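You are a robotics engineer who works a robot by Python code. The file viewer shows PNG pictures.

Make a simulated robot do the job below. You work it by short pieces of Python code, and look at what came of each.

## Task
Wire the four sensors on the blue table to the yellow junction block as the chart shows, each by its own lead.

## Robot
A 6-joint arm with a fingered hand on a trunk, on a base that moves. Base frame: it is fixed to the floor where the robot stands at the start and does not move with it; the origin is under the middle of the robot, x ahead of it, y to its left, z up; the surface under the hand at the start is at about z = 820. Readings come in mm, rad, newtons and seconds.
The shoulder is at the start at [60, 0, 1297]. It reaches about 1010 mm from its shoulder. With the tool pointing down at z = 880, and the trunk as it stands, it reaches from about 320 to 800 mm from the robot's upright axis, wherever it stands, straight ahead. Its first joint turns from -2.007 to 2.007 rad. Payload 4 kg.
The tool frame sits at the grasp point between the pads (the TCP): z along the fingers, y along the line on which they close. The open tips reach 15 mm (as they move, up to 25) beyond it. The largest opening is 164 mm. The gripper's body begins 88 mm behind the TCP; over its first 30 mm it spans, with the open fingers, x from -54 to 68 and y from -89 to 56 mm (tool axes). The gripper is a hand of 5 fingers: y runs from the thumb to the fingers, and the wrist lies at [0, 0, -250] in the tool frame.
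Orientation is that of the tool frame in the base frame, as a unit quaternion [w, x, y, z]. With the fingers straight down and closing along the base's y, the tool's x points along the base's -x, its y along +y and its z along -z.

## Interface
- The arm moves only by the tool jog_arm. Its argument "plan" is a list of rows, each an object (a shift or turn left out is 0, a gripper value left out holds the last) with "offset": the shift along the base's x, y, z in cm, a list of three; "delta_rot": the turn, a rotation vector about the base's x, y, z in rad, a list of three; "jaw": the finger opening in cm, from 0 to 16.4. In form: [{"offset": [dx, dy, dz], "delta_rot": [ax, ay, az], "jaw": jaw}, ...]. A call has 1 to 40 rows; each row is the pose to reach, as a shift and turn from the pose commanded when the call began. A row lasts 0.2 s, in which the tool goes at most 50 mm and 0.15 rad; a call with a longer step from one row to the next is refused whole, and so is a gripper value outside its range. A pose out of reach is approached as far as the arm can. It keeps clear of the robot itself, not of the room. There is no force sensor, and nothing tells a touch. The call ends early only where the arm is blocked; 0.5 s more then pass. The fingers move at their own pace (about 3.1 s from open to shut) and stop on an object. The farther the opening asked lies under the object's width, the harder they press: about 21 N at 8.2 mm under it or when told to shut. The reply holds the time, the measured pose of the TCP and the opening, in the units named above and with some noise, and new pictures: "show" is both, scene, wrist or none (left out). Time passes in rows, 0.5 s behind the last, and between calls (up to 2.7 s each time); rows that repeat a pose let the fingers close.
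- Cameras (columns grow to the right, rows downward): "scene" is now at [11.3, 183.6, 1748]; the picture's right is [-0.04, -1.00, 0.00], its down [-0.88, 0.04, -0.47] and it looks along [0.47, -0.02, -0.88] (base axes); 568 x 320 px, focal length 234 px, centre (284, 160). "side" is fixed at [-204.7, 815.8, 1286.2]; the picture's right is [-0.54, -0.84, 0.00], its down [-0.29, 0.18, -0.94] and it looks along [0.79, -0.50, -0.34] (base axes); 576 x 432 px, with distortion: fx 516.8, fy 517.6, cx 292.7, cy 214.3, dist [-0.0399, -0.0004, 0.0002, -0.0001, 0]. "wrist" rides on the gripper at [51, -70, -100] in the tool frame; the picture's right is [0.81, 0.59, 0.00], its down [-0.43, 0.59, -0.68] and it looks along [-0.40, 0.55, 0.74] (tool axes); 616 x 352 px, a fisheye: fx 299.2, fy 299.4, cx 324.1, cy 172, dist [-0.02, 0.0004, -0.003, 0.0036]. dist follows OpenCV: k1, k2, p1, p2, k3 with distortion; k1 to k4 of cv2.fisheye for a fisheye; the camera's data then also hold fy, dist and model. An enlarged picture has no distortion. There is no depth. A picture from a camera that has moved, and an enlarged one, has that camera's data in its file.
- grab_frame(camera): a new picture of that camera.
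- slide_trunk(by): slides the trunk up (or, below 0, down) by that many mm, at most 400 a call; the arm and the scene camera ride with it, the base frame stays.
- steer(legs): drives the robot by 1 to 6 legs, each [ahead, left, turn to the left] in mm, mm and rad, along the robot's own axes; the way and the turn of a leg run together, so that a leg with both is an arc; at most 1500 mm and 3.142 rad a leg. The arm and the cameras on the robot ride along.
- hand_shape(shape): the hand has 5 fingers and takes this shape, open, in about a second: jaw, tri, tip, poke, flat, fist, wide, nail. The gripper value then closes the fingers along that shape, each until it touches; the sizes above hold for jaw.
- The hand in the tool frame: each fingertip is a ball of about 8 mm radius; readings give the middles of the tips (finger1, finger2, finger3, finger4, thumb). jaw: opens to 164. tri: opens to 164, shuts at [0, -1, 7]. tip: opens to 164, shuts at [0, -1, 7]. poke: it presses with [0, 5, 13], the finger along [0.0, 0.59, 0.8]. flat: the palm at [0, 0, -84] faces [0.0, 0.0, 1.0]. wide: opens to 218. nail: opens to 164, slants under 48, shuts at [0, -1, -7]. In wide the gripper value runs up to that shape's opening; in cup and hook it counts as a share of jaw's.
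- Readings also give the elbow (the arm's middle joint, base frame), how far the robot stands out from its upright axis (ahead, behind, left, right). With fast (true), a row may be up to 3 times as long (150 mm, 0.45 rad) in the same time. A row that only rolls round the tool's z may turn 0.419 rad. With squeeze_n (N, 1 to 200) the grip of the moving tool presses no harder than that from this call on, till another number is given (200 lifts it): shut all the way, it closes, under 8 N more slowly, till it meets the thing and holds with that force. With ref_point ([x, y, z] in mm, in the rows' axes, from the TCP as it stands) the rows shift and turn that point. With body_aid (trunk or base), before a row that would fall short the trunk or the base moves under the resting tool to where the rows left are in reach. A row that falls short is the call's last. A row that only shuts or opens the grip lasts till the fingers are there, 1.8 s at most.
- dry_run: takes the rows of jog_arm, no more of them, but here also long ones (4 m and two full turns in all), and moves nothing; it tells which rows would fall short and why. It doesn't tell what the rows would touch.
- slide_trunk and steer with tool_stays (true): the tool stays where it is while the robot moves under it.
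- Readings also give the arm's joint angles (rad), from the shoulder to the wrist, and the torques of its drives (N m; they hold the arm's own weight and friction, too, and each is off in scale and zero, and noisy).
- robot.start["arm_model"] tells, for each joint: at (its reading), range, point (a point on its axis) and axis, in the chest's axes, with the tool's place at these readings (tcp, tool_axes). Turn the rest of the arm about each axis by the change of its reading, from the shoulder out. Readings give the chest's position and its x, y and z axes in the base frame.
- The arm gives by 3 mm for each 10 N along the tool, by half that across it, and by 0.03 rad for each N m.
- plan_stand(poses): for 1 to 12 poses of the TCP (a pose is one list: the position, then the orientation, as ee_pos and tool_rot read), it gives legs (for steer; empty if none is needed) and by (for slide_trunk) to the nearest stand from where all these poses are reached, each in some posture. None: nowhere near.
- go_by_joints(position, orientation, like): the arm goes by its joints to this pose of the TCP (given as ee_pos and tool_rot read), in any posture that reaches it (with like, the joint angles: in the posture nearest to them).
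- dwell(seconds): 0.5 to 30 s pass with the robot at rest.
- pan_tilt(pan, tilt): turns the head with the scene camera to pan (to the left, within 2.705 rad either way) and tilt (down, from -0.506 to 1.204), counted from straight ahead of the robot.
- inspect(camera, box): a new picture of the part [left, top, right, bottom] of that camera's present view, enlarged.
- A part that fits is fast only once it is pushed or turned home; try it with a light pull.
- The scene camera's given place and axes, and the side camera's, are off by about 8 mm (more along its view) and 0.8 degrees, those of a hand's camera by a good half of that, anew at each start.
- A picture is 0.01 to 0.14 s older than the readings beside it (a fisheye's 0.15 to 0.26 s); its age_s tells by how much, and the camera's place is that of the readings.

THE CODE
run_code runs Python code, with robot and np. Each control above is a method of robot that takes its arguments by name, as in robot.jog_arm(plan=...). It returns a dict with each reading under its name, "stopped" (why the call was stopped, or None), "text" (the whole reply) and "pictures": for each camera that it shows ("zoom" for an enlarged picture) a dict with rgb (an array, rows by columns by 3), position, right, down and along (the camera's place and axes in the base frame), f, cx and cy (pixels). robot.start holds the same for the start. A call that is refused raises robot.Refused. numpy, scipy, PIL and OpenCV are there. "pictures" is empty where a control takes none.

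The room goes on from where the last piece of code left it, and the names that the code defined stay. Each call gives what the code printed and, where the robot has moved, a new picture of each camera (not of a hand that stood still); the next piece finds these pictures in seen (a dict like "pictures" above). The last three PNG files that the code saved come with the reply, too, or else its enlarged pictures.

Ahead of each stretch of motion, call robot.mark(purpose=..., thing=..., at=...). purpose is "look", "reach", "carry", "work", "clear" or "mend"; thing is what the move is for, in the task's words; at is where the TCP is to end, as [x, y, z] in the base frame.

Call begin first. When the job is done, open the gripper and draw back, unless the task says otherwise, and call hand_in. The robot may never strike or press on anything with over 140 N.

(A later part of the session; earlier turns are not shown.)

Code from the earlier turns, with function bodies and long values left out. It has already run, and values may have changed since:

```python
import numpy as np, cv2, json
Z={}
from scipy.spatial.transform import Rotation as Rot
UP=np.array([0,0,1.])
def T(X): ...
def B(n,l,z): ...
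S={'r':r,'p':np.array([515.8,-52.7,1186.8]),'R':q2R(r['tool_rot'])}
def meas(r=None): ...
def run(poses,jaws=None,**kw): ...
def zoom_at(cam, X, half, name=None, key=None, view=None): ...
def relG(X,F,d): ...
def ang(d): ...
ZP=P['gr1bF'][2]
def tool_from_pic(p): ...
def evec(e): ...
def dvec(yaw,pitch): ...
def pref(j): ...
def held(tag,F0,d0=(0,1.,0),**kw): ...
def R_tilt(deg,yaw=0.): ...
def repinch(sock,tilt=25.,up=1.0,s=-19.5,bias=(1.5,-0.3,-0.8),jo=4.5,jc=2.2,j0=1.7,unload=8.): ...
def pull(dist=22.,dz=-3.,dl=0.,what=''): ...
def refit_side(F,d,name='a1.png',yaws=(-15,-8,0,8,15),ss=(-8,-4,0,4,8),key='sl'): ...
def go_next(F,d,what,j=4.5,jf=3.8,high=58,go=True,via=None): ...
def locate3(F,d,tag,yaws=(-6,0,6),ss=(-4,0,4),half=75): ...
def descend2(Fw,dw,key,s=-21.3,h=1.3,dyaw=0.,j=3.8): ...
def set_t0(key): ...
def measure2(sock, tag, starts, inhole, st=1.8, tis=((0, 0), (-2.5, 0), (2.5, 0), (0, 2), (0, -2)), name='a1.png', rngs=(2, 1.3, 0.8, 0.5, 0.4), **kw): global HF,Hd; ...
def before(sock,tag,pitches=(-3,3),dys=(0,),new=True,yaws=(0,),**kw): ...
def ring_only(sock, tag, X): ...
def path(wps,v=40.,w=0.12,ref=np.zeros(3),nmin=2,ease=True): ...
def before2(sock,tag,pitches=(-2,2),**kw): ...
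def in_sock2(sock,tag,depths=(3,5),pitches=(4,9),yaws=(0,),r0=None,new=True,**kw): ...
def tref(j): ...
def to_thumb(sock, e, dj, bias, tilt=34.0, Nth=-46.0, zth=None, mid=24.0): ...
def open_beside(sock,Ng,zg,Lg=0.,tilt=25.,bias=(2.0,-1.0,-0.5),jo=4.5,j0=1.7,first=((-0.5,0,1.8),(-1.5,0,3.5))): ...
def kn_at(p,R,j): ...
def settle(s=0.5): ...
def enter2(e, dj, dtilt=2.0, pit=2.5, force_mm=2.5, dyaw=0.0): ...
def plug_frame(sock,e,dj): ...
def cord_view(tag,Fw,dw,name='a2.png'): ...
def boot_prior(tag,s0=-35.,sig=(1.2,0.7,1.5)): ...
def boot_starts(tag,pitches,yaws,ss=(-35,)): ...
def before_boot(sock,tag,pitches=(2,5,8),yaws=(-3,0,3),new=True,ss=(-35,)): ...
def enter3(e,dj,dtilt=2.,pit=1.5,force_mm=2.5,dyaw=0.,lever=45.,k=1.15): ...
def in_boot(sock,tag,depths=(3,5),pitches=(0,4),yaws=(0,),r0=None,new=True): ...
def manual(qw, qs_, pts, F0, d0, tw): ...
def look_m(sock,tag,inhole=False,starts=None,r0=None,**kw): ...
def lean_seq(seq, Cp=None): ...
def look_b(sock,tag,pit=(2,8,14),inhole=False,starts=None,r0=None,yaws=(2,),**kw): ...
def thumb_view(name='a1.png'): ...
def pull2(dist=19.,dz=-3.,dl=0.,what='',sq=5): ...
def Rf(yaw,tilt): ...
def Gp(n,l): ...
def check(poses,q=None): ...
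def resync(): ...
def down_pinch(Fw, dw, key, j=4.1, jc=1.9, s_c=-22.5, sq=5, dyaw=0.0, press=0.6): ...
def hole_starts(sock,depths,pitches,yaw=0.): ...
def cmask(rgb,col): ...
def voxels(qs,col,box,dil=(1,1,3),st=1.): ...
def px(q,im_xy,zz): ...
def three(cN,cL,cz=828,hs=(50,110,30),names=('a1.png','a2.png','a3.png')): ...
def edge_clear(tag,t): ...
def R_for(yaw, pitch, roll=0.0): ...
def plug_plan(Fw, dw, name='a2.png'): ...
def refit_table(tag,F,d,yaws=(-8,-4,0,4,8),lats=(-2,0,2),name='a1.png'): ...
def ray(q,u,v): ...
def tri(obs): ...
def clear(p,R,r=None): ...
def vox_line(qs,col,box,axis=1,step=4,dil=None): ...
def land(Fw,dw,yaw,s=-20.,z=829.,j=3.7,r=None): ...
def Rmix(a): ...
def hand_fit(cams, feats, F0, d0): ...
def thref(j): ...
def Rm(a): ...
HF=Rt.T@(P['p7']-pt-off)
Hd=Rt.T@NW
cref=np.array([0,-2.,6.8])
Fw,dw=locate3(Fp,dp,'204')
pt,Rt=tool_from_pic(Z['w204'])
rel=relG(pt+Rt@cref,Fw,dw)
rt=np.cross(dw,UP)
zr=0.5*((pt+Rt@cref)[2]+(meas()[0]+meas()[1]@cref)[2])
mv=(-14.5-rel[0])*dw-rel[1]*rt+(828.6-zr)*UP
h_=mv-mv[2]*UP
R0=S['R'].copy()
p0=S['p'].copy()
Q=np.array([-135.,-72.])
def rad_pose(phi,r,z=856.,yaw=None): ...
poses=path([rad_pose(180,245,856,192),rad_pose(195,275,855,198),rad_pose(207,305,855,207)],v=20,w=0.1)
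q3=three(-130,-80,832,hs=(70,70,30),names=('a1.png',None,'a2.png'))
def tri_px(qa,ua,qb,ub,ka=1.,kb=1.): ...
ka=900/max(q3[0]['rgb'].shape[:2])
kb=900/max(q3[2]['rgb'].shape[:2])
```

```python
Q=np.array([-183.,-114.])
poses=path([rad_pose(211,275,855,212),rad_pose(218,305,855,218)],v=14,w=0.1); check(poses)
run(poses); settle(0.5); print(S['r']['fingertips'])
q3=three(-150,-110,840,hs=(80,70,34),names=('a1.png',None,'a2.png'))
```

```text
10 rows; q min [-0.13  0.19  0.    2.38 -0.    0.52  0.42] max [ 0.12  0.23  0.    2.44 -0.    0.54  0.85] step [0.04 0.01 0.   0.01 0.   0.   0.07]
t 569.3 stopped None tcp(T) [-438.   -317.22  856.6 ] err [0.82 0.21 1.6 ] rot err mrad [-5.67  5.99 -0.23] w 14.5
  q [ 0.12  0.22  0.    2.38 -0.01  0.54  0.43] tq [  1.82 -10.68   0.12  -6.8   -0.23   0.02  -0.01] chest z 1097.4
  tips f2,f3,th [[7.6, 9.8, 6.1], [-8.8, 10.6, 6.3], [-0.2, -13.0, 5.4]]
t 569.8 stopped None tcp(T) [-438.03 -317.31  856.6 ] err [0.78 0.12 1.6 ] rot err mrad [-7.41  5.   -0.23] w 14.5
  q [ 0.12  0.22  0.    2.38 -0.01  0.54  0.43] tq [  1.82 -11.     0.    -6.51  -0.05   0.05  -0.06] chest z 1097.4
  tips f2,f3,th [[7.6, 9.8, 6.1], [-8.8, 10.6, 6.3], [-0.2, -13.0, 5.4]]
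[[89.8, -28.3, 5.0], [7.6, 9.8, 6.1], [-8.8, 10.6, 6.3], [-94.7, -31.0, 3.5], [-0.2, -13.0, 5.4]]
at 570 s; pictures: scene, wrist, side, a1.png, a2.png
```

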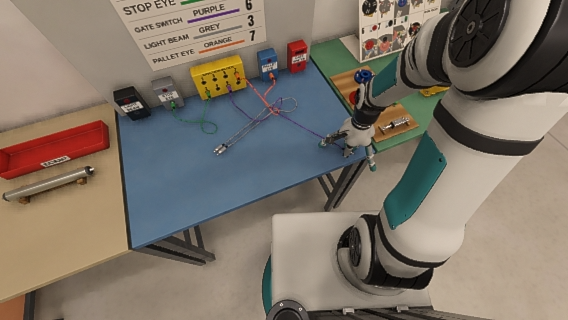

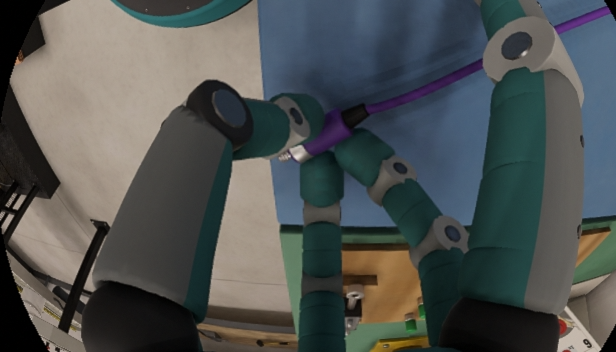

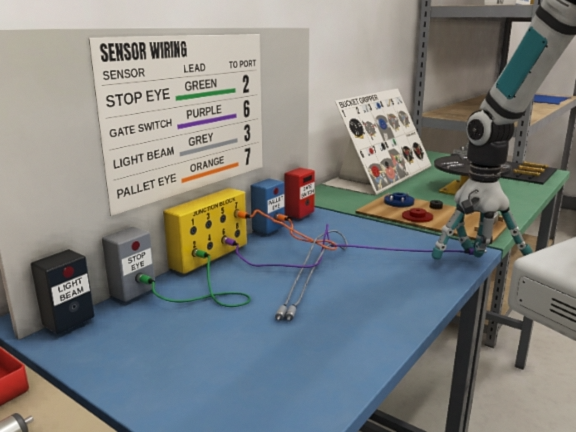

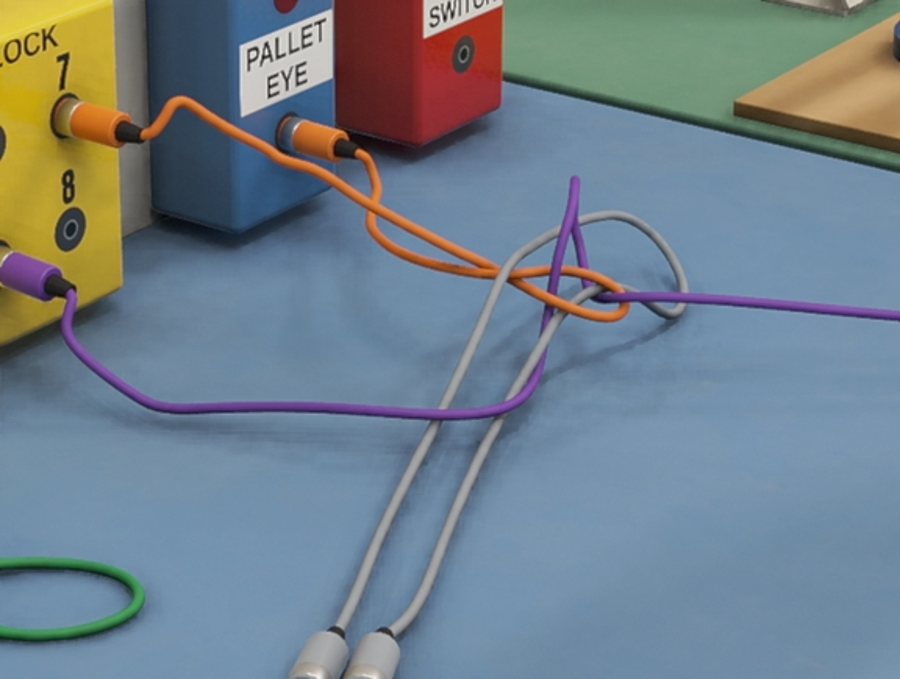

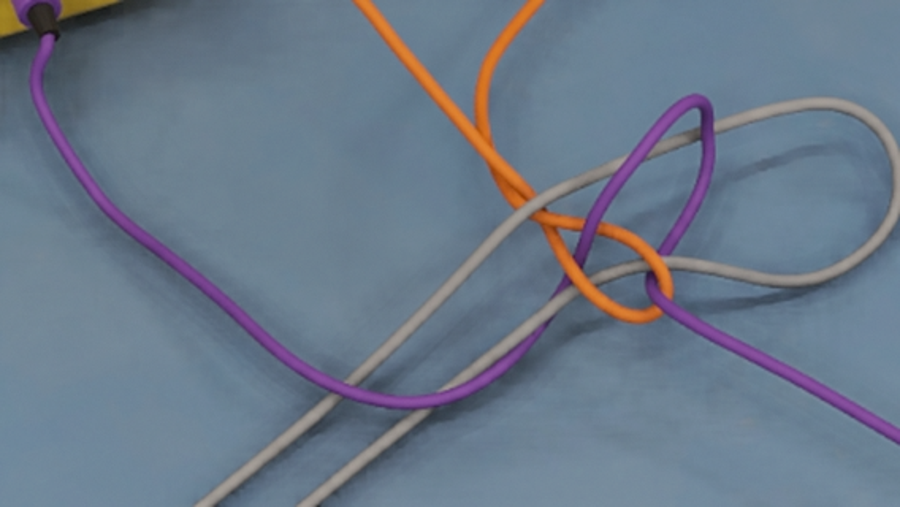

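```python
ka=900/max(q3[0]['rgb'].shape[:2]); kb=900/max(q3[2]['rgb'].shape[:2])
print('exit',tri_px(q3[0],(622,297),q3[2],(668,303),ka,kb),'neck',tri_px(q3[0],(510,272),q3[2],(540,212),ka,kb),'U',tri_px(q3[0],(575,180),q3[2],(697,100),ka,kb))
S['free']=S['r']
poses=path([rad_pose(219,355,862,218)],v=10,w=0.1); check(poses)
run(poses); settle(0.5); print(S['r']['fingertips'])
held('207',HF,d0=Hd,pitches=(0,),name='a3.png')
q3=three(-150,-110,850,hs=(80,70,34),names=('a1.png',None,'a2.png'))
```

```text
exit (array([-196., -158.,  853.]), np.float64(1.5)) neck (array([-160., -134.,  864.]), np.float64(0.1)) U (array([-155., -185.,  884.]), np.float64(0.2))
8 rows; q min [ 0.14  0.18  0.    2.38 -0.    0.54  0.28] max [ 0.26  0.22  0.    2.41 -0.    0.55  0.41] step [0.03 0.01 0.   0.01 0.   0.   0.03]
t 572.1 stopped None tcp(T) [-473.8  -351.96  862.7 ] err [0.57 1.11 0.7 ] rot err mrad [2.5  3.71 1.51] w 14.5
  q [0.27 0.18 0.   2.41 0.   0.55 0.27] tq [ 1.6  -9.24 -0.01 -6.55 -0.15  0.02  0.06] chest z 1097.4
  tips f2,f3,th [[7.6, 9.8, 6.1], [-8.8, 10.6, 6.3], [-0.2, -13.0, 5.4]]
t 572.6 stopped None tcp(T) [-473.8  -351.96  862.7 ] err [0.57 1.11 0.7 ] rot err mrad [2.5  3.71 1.51] w 14.5
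  q [0.27 0.18 0.   2.41 0.   0.55 0.27] tq [ 1.65 -9.68  0.39 -6.38 -0.12  0.02 -0.07] chest z 1097.4
  tips f2,f3,th [[7.6, 9.8, 6.1], [-8.8, 10.6, 6.3], [-0.2, -13.0, 5.4]]
[[89.8, -28.3, 5.0], [7.6, 9.8, 6.1], [-8.8, 10.6, 6.3], [-96.7, -30.6, 3.1], [-0.2, -13.0, 5.4]]
score 80.3 in hand [-15.65  -2.86   9.45] [-1.    0.01  0.03] shift [ 0.46 -1.77 -0.48]
score 42.6 in hand [-18.15   2.54  18.35] [-1.    0.04  0.04] shift [2.73 0.15 5.93]
tips rel plug [[-23.1, -13.0, 2.6], [-6.7, -13.6, 2.9], [-15.7, 9.9, 3.7]] plug [-487.8  -359.57  853.79] [-141.15   -1.48]
at 573 s; pictures: scene, wrist, side, a3.png, a1.png, a2.png
```

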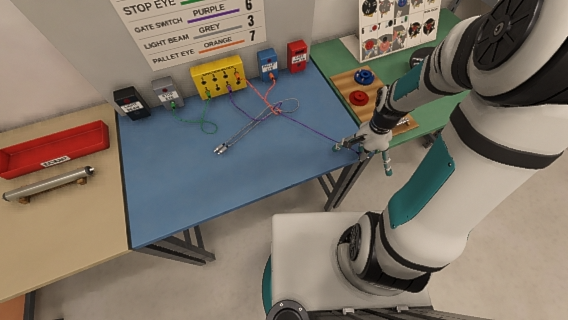

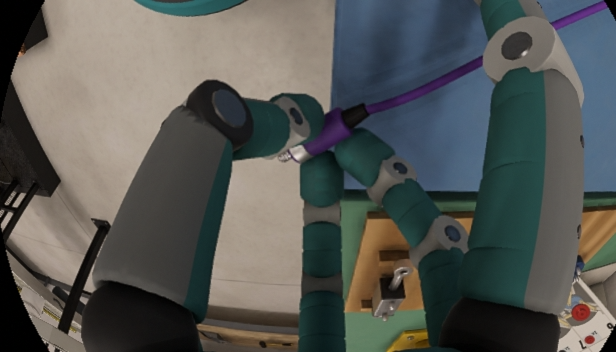

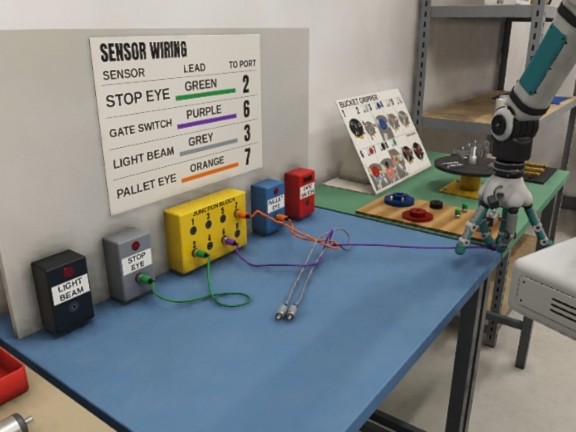

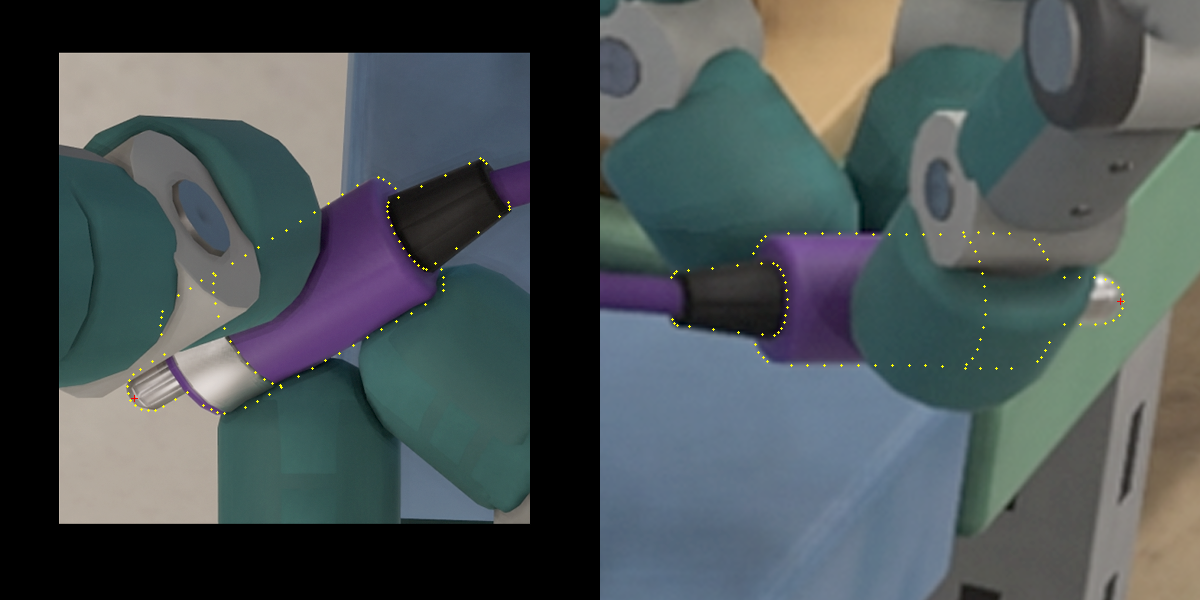

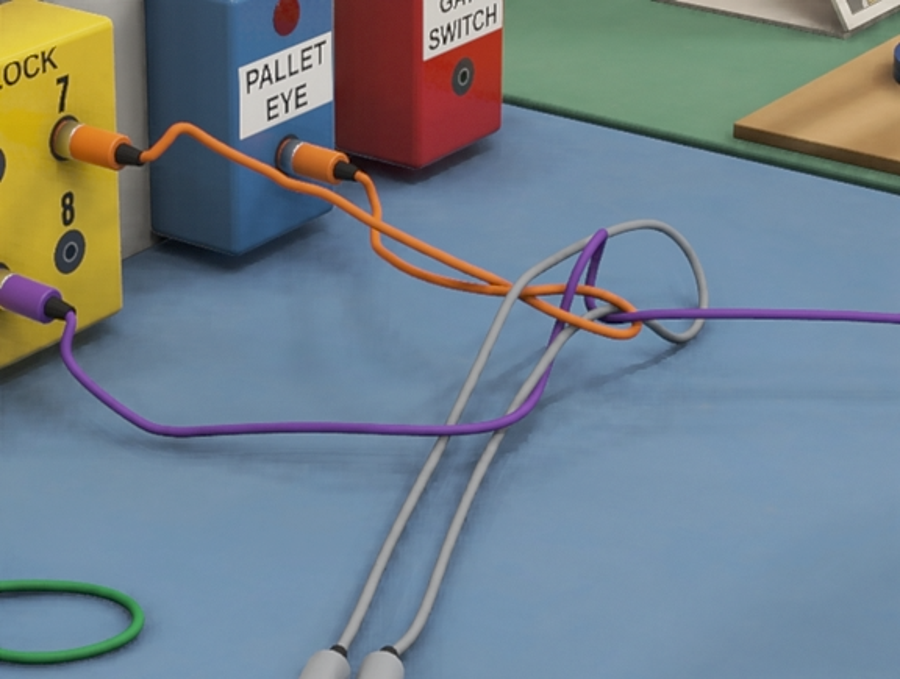

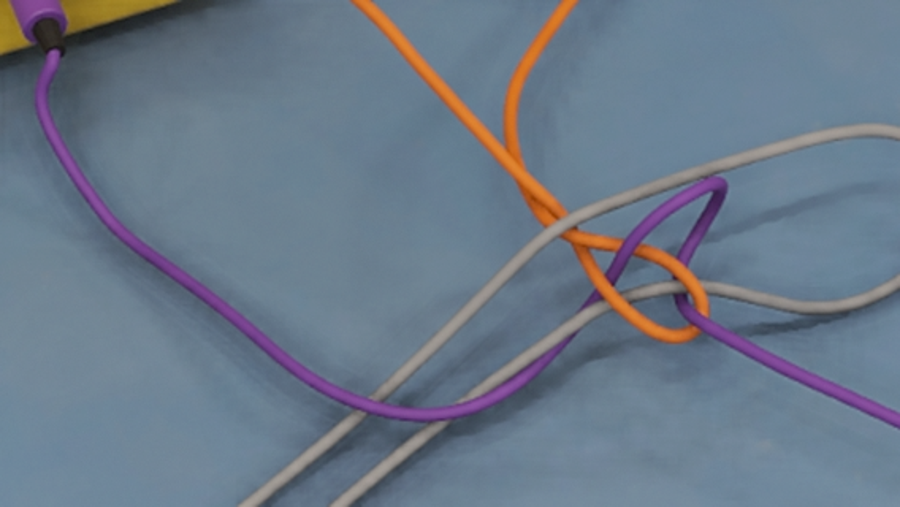

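```python
def boot_pose(n,l,yaw,z):
    R=Rf(yaw+90-360,0); return (B(n,l,z)-(R@(HF-38*Hd))*np.array([1,1,0]),R)
wps=[boot_pose(-425,-328,243,880),boot_pose(-365,-322,280,885),boot_pose(-290,-326,320,880),boot_pose(-222,-332,348,865),boot_pose(-178,-334,360,846),boot_pose(-174,-334,361,837.3)]
poses=path(wps,v=26,w=0.13); check(poses); print(min((clear(*q_,S['r204']) for q_ in poses),key=lambda a:a[1]), min(T(q_[0]+q_[1]@np.array(S['r']['fingertips'][3]))[1] for q_ in poses))
robot.mark(purpose='carry',thing='purple plug to the table before the gate switch',at=poses[-1][0].tolist())
run(poses); print(S['r']['fingertips'])
q3=three(-200,-280,830,hs=(110,120,45),names=('a1.png','a3.png','a2.png'))
```

```text
26 rows; q min [-0.07  0.18  0.    1.4  -0.    0.56 -1.88] max [ 0.25  0.83  0.    2.4  -0.    0.91  0.24] step [0.02 0.05 0.   0.07 0.   0.02 0.11]
('gate', 30.9) -443.94545288145054
t 578.2 stopped None tcp(T) [-150.58 -330.09  838.  ] err [1.15 0.1  0.7 ] rot err mrad [-3.55 -2.72 -0.81] w 14.5
  q [-0.07  0.82  0.    1.41 -0.    0.9  -1.88] tq [  1.7  -21.71   0.27  -9.33   0.07  -0.05  -0.02] chest z 1098.5
  tips f2,f3,th [[7.6, 9.8, 6.1], [-8.8, 10.6, 6.3], [-0.2, -13.0, 5.4]]
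[[89.8, -28.3, 5.0], [7.6, 9.8, 6.1], [-8.8, 10.6, 6.3], [-96.7, -30.6, 3.1], [-0.2, -13.0, 5.4]]
at 578 s; pictures: scene, wrist, side, a1.png, a3.png, a2.png
```

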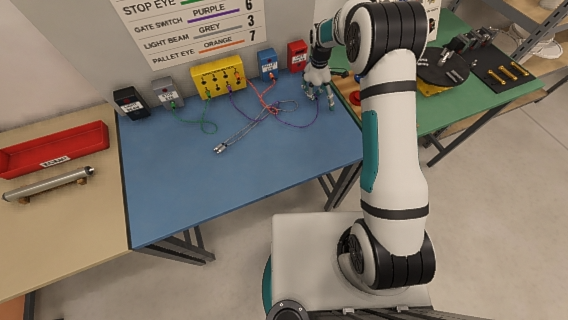

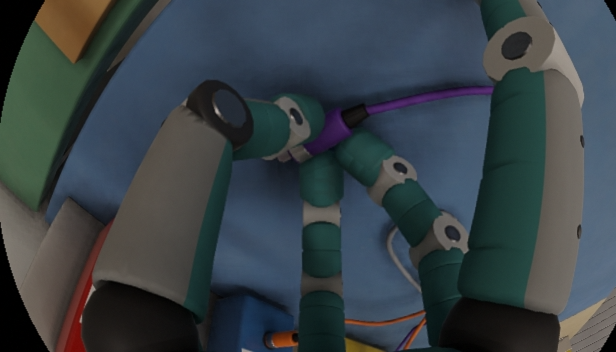

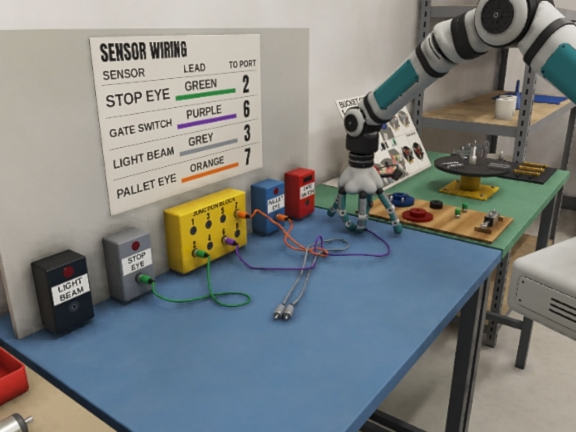

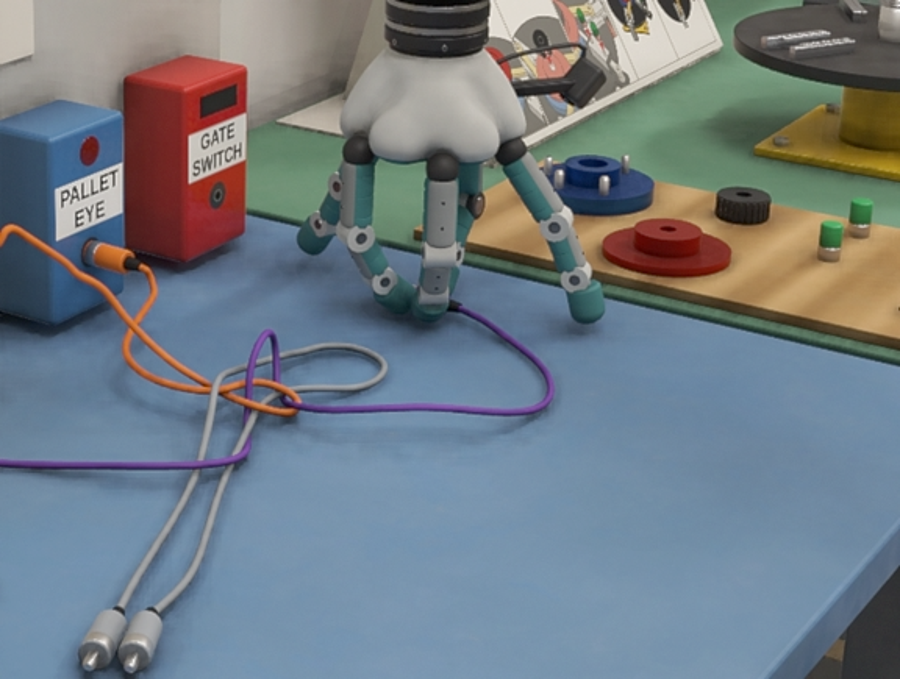

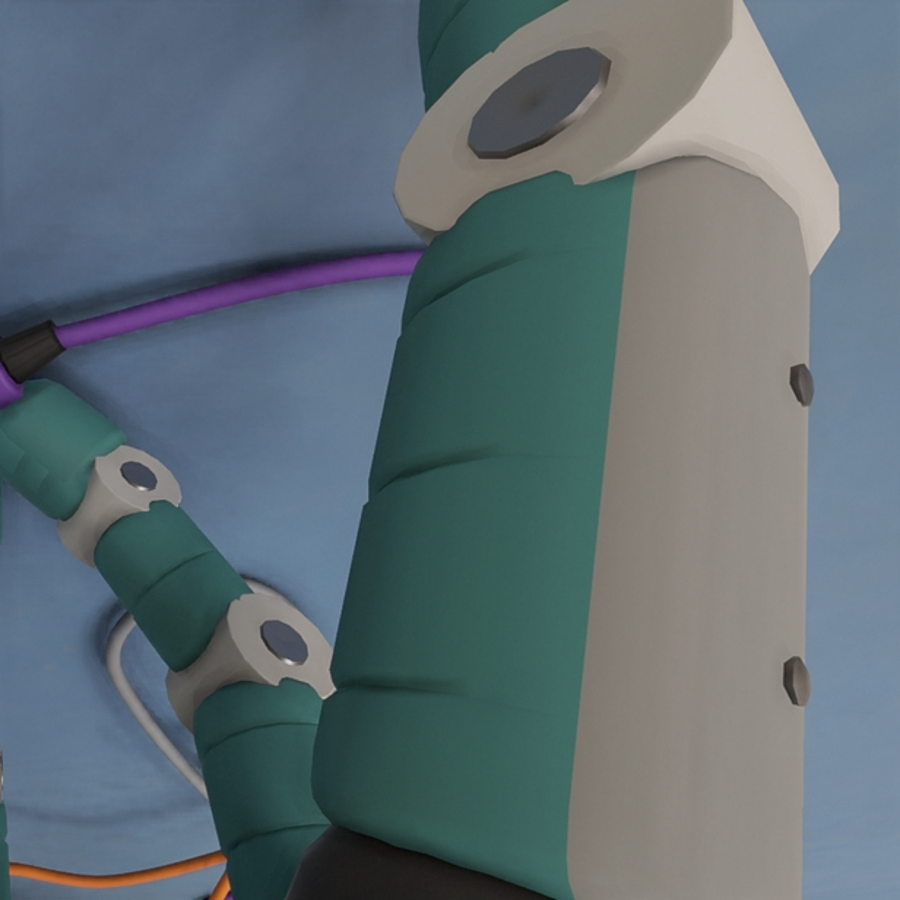

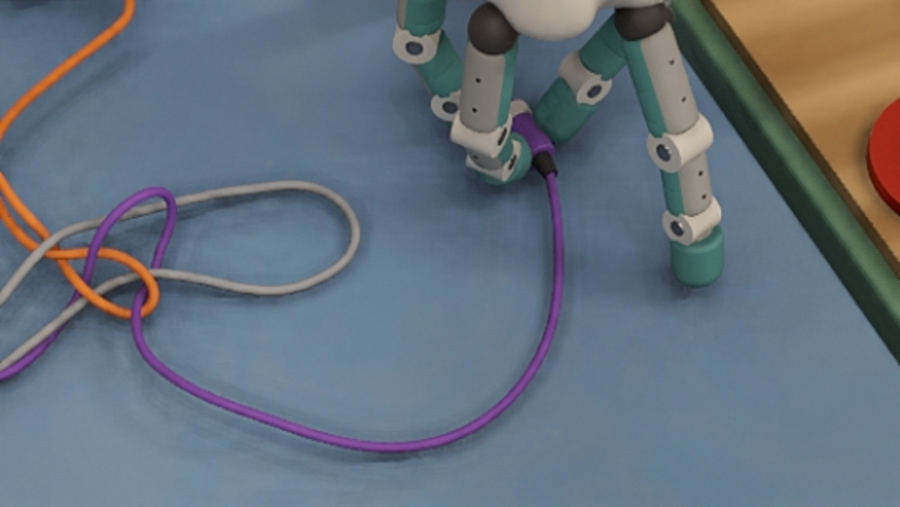

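```python
p0=S['p'].copy(); R0=S['R'].copy(); Rz=lambda a:Rot.from_rotvec(UP*np.radians(a)).as_matrix()
R1=Rz(16)@R0; Fg=p0+R1@HF; Fg[2]=ZP; dg=R1@Hd; dg[2]=0; dg/=np.linalg.norm(dg); Fg=Fg+evec((1,0,0)); print(T(Fg),ang(dg))
first=[(p0,Rz(6)@R0),(p0-0.3*UP,Rz(13)@R0),(p0-0.5*UP,R1),(p0-0.5*UP,R1),(p0+6*UP,R1),(p0+17*UP,Rz(-3)@R1)]
ph,Rh,_=land(Fg,dg,ang(dg)[0]+1,s=-20,z=848.); ph=ph-evec((1.2,-0.2,0))
S_p,S_R=S['p'],S['R']; S['p'],S['R']=first[-1]
go=path([(0.5*(first[-1][0]+ph)+8*UP,Rz(-45)@R1),(ph,Rh)],v=20,w=0.14)
S['p'],S['R']=S_p,S_R
poses=first+go; check(poses); print(min((clear(*q_,S['r204']) for q_ in poses),key=lambda a:a[1]), min(T(q_[0]+q_[1]@np.array(S['r204']['fingertips'][k]))[1] for q_ in poses for k in (0,3)))
run(first[:4],[None,None,None,3.7])
robot.mark(purpose='reach',thing='purple plug',at=(ph-19*UP).tolist())
run(first[4:]+go); settle(0.5)
Fw,dw=locate3(Fg,dg,'208',yaws=(-14,-7,0,5)); plug_plan(Fw,dw)
```

```text
[-134.93 -328.35  827.47] [17.85  0.  ]
20 rows; q min [-0.07  0.75  0.    1.41 -0.    0.89 -2.16] max [-0.04  0.83  0.    1.5  -0.    0.93 -0.65] step [0.   0.02 0.   0.01 0.   0.02 0.13]
('gate', 25.7) -457.73927665534336
t 580.5 stopped None tcp(T) [-150.18 -330.99  837.3 ] err [ 1.56 -0.8   0.5 ] rot err mrad [-3.79 -1.3  -2.29] w 36.8
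  q [-0.07  0.82  0.    1.42 -0.01  0.9  -2.15] tq [  1.8  -22.52   0.66  -9.19  -0.04  -0.12  -0.09] chest z 1098.5
  tips f2,f3,th [[16.6, 20.6, 6.9], [-14.5, 21.4, 6.8], [0.4, -26.8, 6.7]]
t 584.1 stopped None tcp(T) [-173.58 -341.03  854.8 ] err [1.82 0.16 0.  ] rot err mrad [-0.96  2.66  0.03] w 36.8
  q [-0.04  0.75  0.    1.5  -0.    0.89 -0.64] tq [  1.4  -20.59   0.37  -9.42  -0.13   0.02  -0.04] chest z 1098.5
  tips f2,f3,th [[16.6, 20.6, 6.9], [-14.5, 21.4, 6.8], [0.4, -26.8, 6.7]]
t 584.6 stopped None tcp(T) [-173.58 -341.03  854.8 ] err [1.82 0.16 0.  ] rot err mrad [-3.62  1.7   0.03] w 36.8
  q [-0.04  0.75  0.    1.5  -0.    0.89 -0.65] tq [  1.97 -21.16  -0.11  -8.95  -0.03  -0.12  -0.11] chest z 1098.5
  tips f2,f3,th [[16.6, 20.6, 6.9], [-14.5, 21.4, 6.8], [0.4, -26.8, 6.7]]
score 64 free dz -0.3
wrist [-135.32 -332.28  827.47] [6.47 0.  ] rel guess [-1.58  3.62  0.  ] picture-command [1.82 0.28 0.19] picture-reading [-0.    0.12  0.19]
at 585 s; pictures: scene, wrist, side, a1.png, a2.png
```

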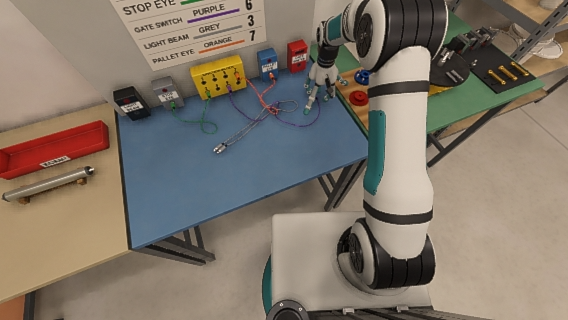

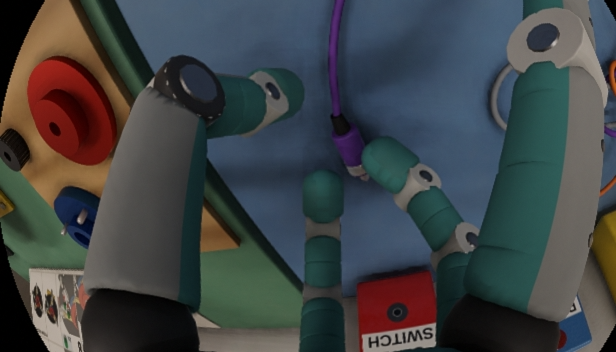

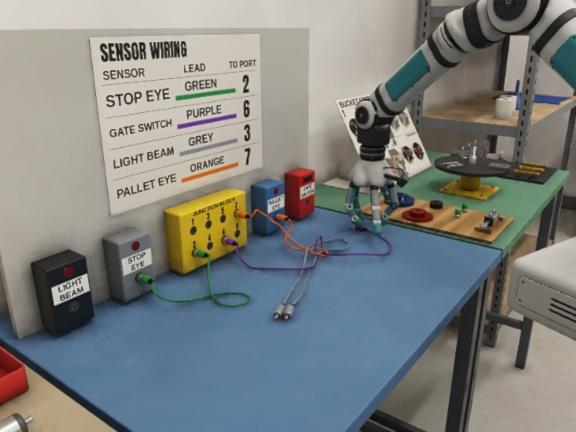

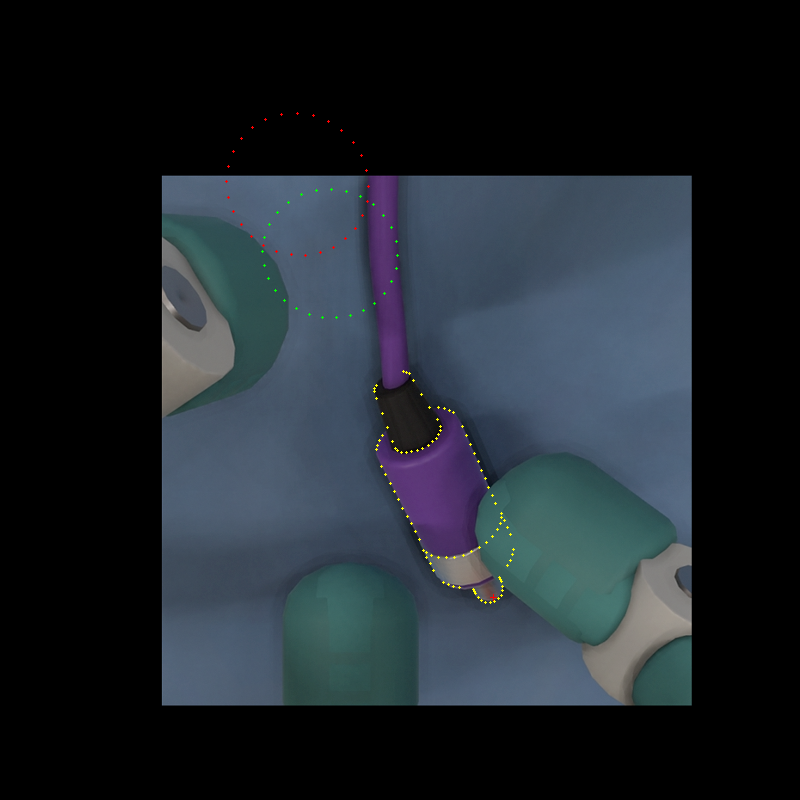

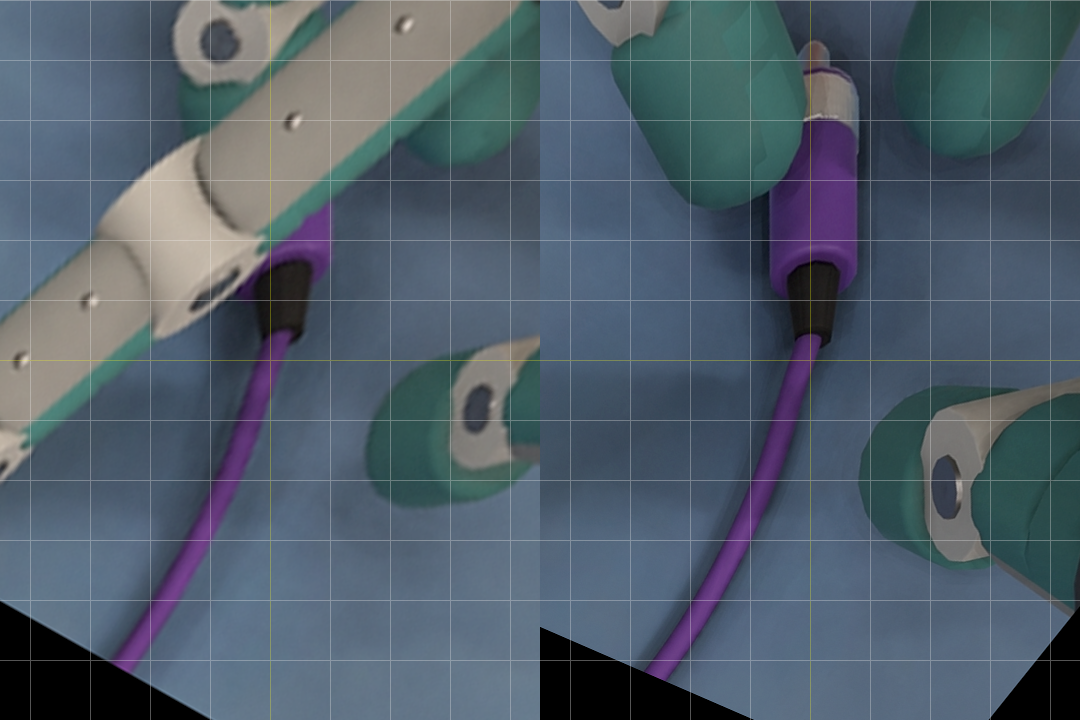

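```python
q3=three(-130,-450,835,hs=(40,70,16),names=('a1.png','a2.png','a3.png'))
```

```text
at 585 s; pictures: a1.png, a2.png, a3.png
```

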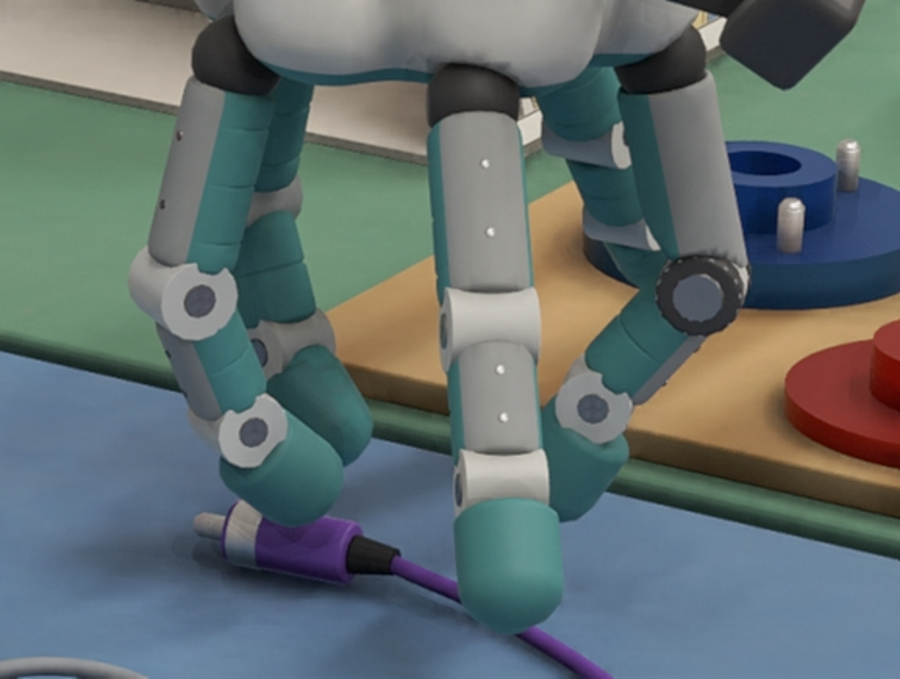

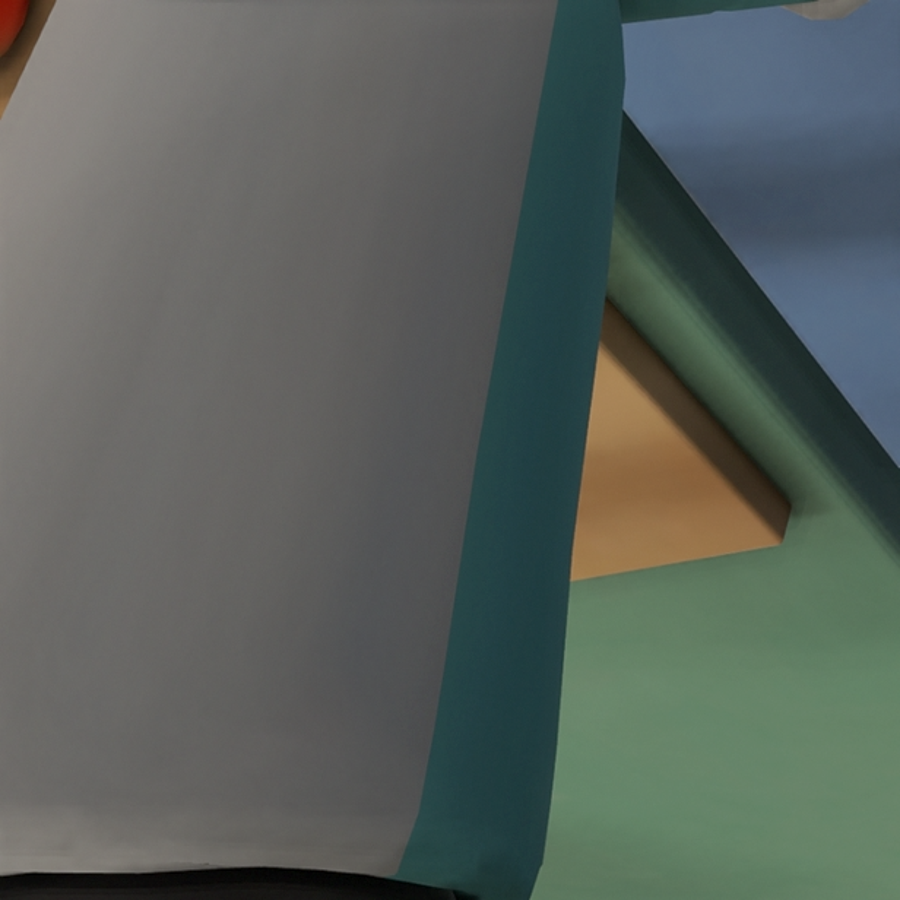

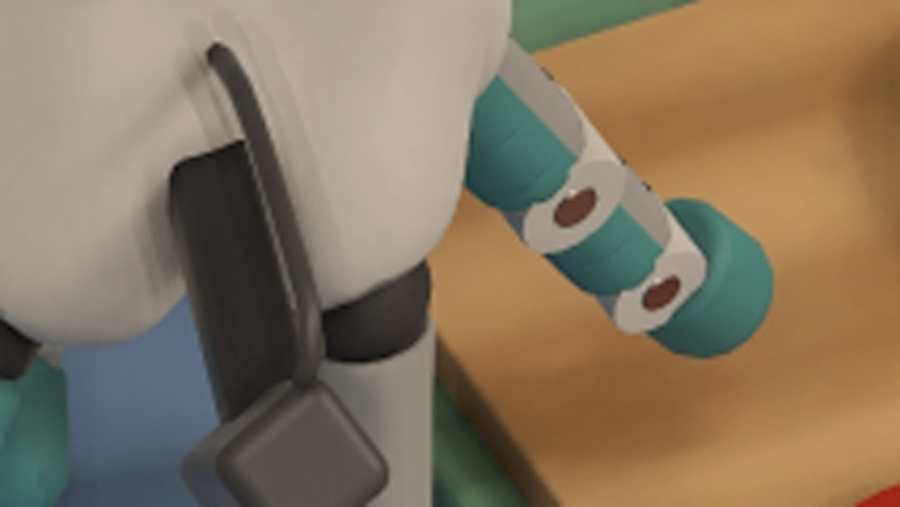

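```python
def ray_(q,u):
    k=900/max(q['rgb'].shape[:2]); u=(np.array(u,float)+.5)/k; v=q['along']+q['right']*(u[0]-q['cx'])/q['f']+q['down']*(u[1]-q['cy'])/q['f']; return q['position'],v/np.linalg.norm(v)
def on_z(q,u,z):
    o,v=ray_(q,u); return T(o+v*(z-o[2])/v[2]).round(1)
for z_ in (825,830,835,840,845,850):
    print(z_,'top: side',on_z(q3[0],(345,361),z_),on_z(q3[0],(895,486),z_),'wrist',on_z(q3[1],(783,543),z_),on_z(q3[1],(602,345),z_),'scene',on_z(q3[2],(555,505),z_))
    print('    bottom: side',on_z(q3[0],(380,401),z_),on_z(q3[0],(895,518),z_),'wrist',on_z(q3[1],(791,508),z_))
print([T(meas()[0]+meas()[1]@np.array(f)).round(0) for f in S['r']['fingertips']])
```

```text
825 top: side [ -97.4 -451.9  825. ] [-238.3 -451.5  825. ] wrist [ -75.4 -444.6  825. ] [-129.4 -444.5  825. ] scene [-170.5 -443.5  825. ]
    bottom: side [-117.7 -432.2  825. ] [-246.7 -432.9  825. ] wrist [ -84.4 -438.2  825. ]
830 top: side [-104.1 -439.4  830. ] [-243.5 -439.   830. ] wrist [ -82.2 -439.7  830. ] [-134.1 -439.5  830. ] scene [-174.4 -440.1  830. ]
    bottom: side [-124.2 -419.9  830. ] [-251.8 -420.6  830. ] wrist [ -90.9 -433.5  830. ]
835 top: side [-110.8 -426.9  835. ] [-248.7 -426.5  835. ] wrist [ -89.1 -434.7  835. ] [-138.8 -434.6  835. ] scene [-178.3 -436.7  835. ]
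    bottom: side [-130.7 -407.6  835. ] [-256.9 -408.3  835. ] wrist [ -97.4 -428.8  835. ]
840 top: side [-117.5 -414.4  840. ] [-253.9 -414.   840. ] wrist [ -95.9 -429.7  840. ] [-143.5 -429.6  840. ] scene [-182.1 -433.4  840. ]
    bottom: side [-137.2 -395.3  840. ] [-262. -396.  840.] wrist [-103.9 -424.1  840. ]
845 top: side [-124.2 -401.9  845. ] [-259.1 -401.5  845. ] wrist [-102.7 -424.8  845. ] [-148.2 -424.6  845. ] scene [-186. -430.  845.]
    bottom: side [-143.7 -383.   845. ] [-267.1 -383.7  845. ] wrist [-110.3 -419.4  845. ]
850 top: side [-130.9 -389.4  850. ] [-264.3 -389.   850. ] wrist [-109.5 -419.8  850. ] [-152.9 -419.7  850. ] scene [-189.9 -426.6  850. ]
    bottom: side [-150.2 -370.7  850. ] [-272.2 -371.4  850. ] wrist [-116.8 -414.7  850. ]
[array([-244., -247.,  864.]), array([-159., -319.,  848.]), array([-149., -348.,  848.]), array([-172., -457.,  863.]), array([-199., -349.,  848.])]
at 585 s; pictures: none, as the robot has not moved
```

```python
def down_pinch2(Fw,dw,key,j=3.7,jc=1.5,s_c=-22.,sq=7,yaw_rel=0.,roll=0.,press=0.6):
    pt,Rt=tool_from_pic(Z[key]); ft=np.array(S['r']['fingertips']); pr=(ft[1]+ft[2])/2; rel=relG(pt+Rt@pr,Fw,dw); rt=np.cross(dw,UP)
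    zr=0.5*((pt+Rt@pref(j))[2]+(meas()[0]+meas()[1]@pref(j))[2])
    mv=(s_c+(pr[1]-20.4)-rel[0])*dw-rel[1]*rt+(829.0-press-zr)*UP; print('move',relG(mv,0*mv,dw))
    X0=S['p']+S['R']@pr; R0=S['R']; h=mv-mv[2]*UP
    Rg=Rot.from_rotvec(-dw*np.radians(roll)).as_matrix()@Rf(ang(dw)[0]+yaw_rel,0); rv=Rot.from_matrix(Rg@R0.T).as_rotvec()
    n=max(1,int(np.ceil(np.linalg.norm(rv)/0.13))); ab=[((k+1)/(n+1),0.12*(k+1)/n) for k in range(n)]+[(1,0.45),(1,0.8),(1,0.97),(1,1),(1,1),(1,1)]
    poses=[]
    for a,b in ab:
        R=Rot.from_rotvec(rv*a).as_matrix()@R0; poses.append((X0+a*h+b*mv[2]*UP-R@pr,R))
    check(poses); print('outer tips',[T(poses[-1][0]+poses[-1][1]@ft[k]).round(0) for k in (0,3)])
    return run(poses,[None]*(len(poses)-2)+[jc,None],squeeze_n=sq)
Rt_=Rot.from_rotvec(-dw*np.radians(1.5)).as_matrix()@Rf(8,0); print('f4 height change',(Rt_@np.array([-112,-36,-10.]))[2]-(Rf(8,0)@np.array([-112,-36,-10.]))[2])
assert (Rt_@np.array([-112,-36,-10.]))[2]>(Rf(8,0)@np.array([-112,-36,-10.]))[2]
down_pinch2(Fw,dw,'w208',yaw_rel=1.5,roll=1.5,s_c=-21.8)
settle(0.7)
zoom_at('wrist',Fw-18*dw,60,None,'w209','w209'); S['r209']=S['r']; print(S['r']['fingertips'])
F2,d2=refit_table('209',Fw-4*dw,dw); print(T(F2),ang(d2))
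thumb_view('a2.png')
```

```text
f4 height change 2.9525547742615412
move [ -2.48   1.27 -19.62]
8 rows; q min [-0.06  0.75  0.    1.51 -0.03  0.83 -0.57] max [-0.05  0.77  0.    1.53 -0.01  0.88 -0.42] step [0.   0.01 0.   0.01 0.01 0.02 0.08]
outer tips [array([-230., -233.,  842.]), array([-199., -453.,  846.])]
t 587.0 stopped None tcp(T) [-179.98 -339.87  834.7 ] err [-1.13 -1.15 -0.52] rot err mrad [-0.72  2.99  4.73] w 20.3
  q [-0.05  0.76  0.    1.53 -0.03  0.84 -0.43] tq [  1.19 -20.21   0.4   -8.51  -0.09  -0.02  -0.1 ] chest z 1098.5
  tips f2,f3,th [[12.9, 13.0, 5.8], [-12.1, 11.2, 5.4], [0.1, -10.8, 3.4]]
t 587.7 stopped None tcp(T) [-179.98 -339.87  834.7 ] err [-1.13 -1.15 -0.52] rot err mrad [-0.72  2.99  4.73] w 19.8
  q [-0.06  0.76  0.    1.53 -0.03  0.84 -0.43] tq [  1.58 -20.36   0.27  -8.65  -0.15  -0.02  -0.04] chest z 1098.5
  tips f2,f3,th [[12.9, 13.0, 5.8], [-11.4, 10.1, 4.4], [0.1, -10.8, 3.4]]
[[99.4, -32.7, -0.1], [12.9, 13.0, 5.8], [-11.4, 10.1, 4.4], [-99.3, -32.7, 0.0], [0.1, -10.8, 3.4]]
score 52 free dz 0.3
tips rel plug (s,right,up) [[-24.3, -14.1, 1.7], [-23.1, 10.3, 3.8], [-45.6, 2.5, 4.6]] in hand [-5.05 34.62  7.93] [-0.17  0.99 -0.  ]
[-144.27 -338.48  827.47] [-1.48  0.  ]
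at 588 s; pictures: scene, wrist, side, a1.png, a2.png
```

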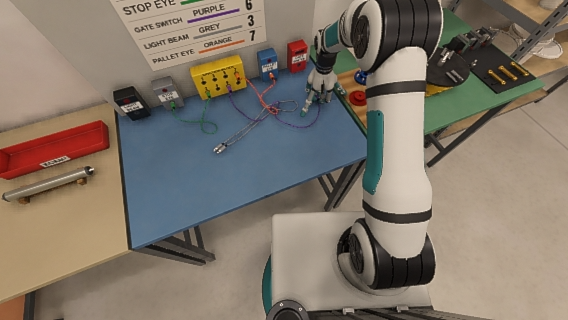

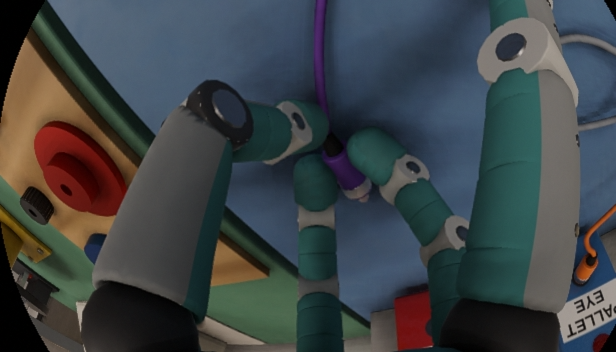

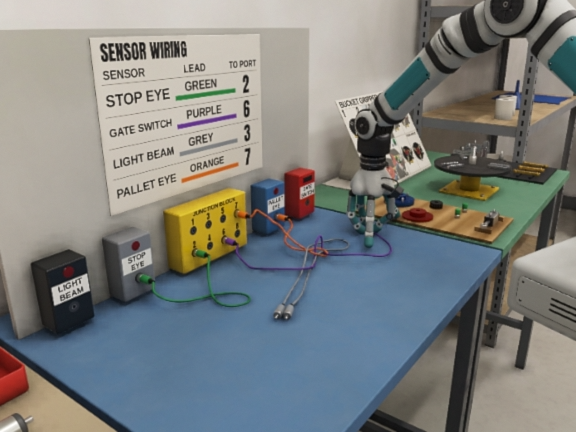

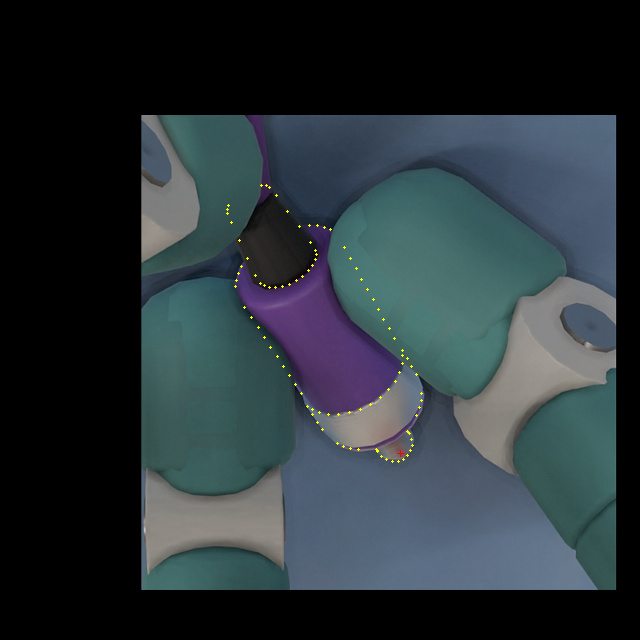

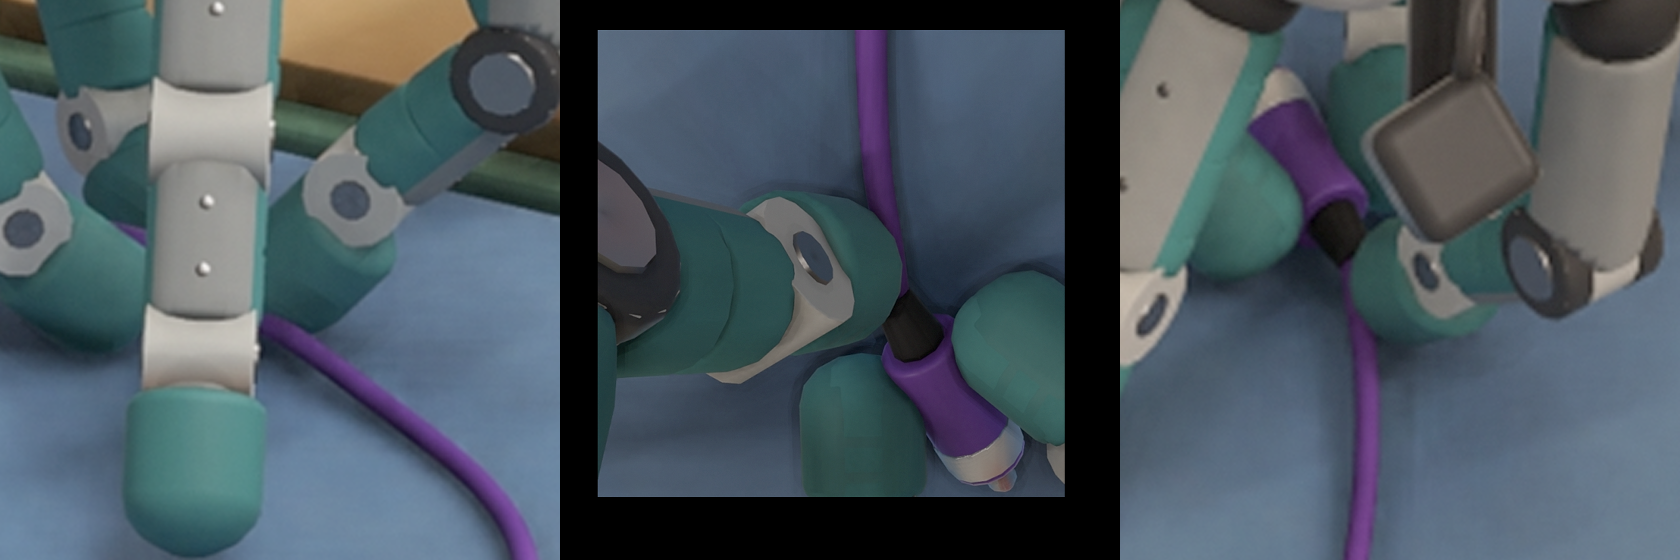

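```python
run([(S['p'],S['R'])]*2,[2.15,None],squeeze_n=5); settle(0.5)
zoom_at('wrist',F2-14*d2,60,None,'w210','w210'); S['r210']=S['r']; print(S['r']['fingertips'])
F3,d3=refit_table('210',F2+3*d2,dvec(3,0)); print(T(F3),ang(d3))
```

```text
t 588.7 stopped None tcp(T) [-177.7  -339.78  835.9 ] err [ 1.15 -1.06  0.68] rot err mrad [-0.72  2.99  4.73] w 21.3
  q [-0.05  0.76  0.    1.53 -0.03  0.84 -0.43] tq [  1.08 -19.27   0.2   -8.67  -0.02  -0.08  -0.04] chest z 1098.6
  tips f2,f3,th [[13.0, 14.8, 6.5], [-13.3, 15.2, 7.2], [-0.4, -18.8, 7.2]]
t 589.2 stopped None tcp(T) [-177.61 -339.81  835.8 ] err [ 1.25 -1.09  0.58] rot err mrad [-0.72  2.99  4.73] w 22.9
  q [-0.05  0.76  0.    1.53 -0.03  0.84 -0.43] tq [  1.16 -19.12   0.32  -8.36  -0.09  -0.26  -0.07] chest z 1098.5
  tips f2,f3,th [[13.0, 14.8, 6.5], [-13.5, 15.6, 6.4], [0.6, -19.4, 6.1]]
[[112.6, -36.5, -9.5], [13.0, 14.8, 6.5], [-13.5, 15.6, 6.4], [-113.9, -36.6, -11.7], [0.6, -19.4, 6.1]]
score 52 free dz 0.7
tips rel plug (s,right,up) [[-24.5, -14.7, 2.3], [-22.6, 11.7, 3.1], [-58.1, -0.9, 3.2]] in hand [-2.69 38.65  9.14] [-0.04  1.   -0.  ]
[-140.07 -335.54  827.47] [5.82 0.  ]
at 589 s; pictures: scene, wrist, side, a1.png
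```

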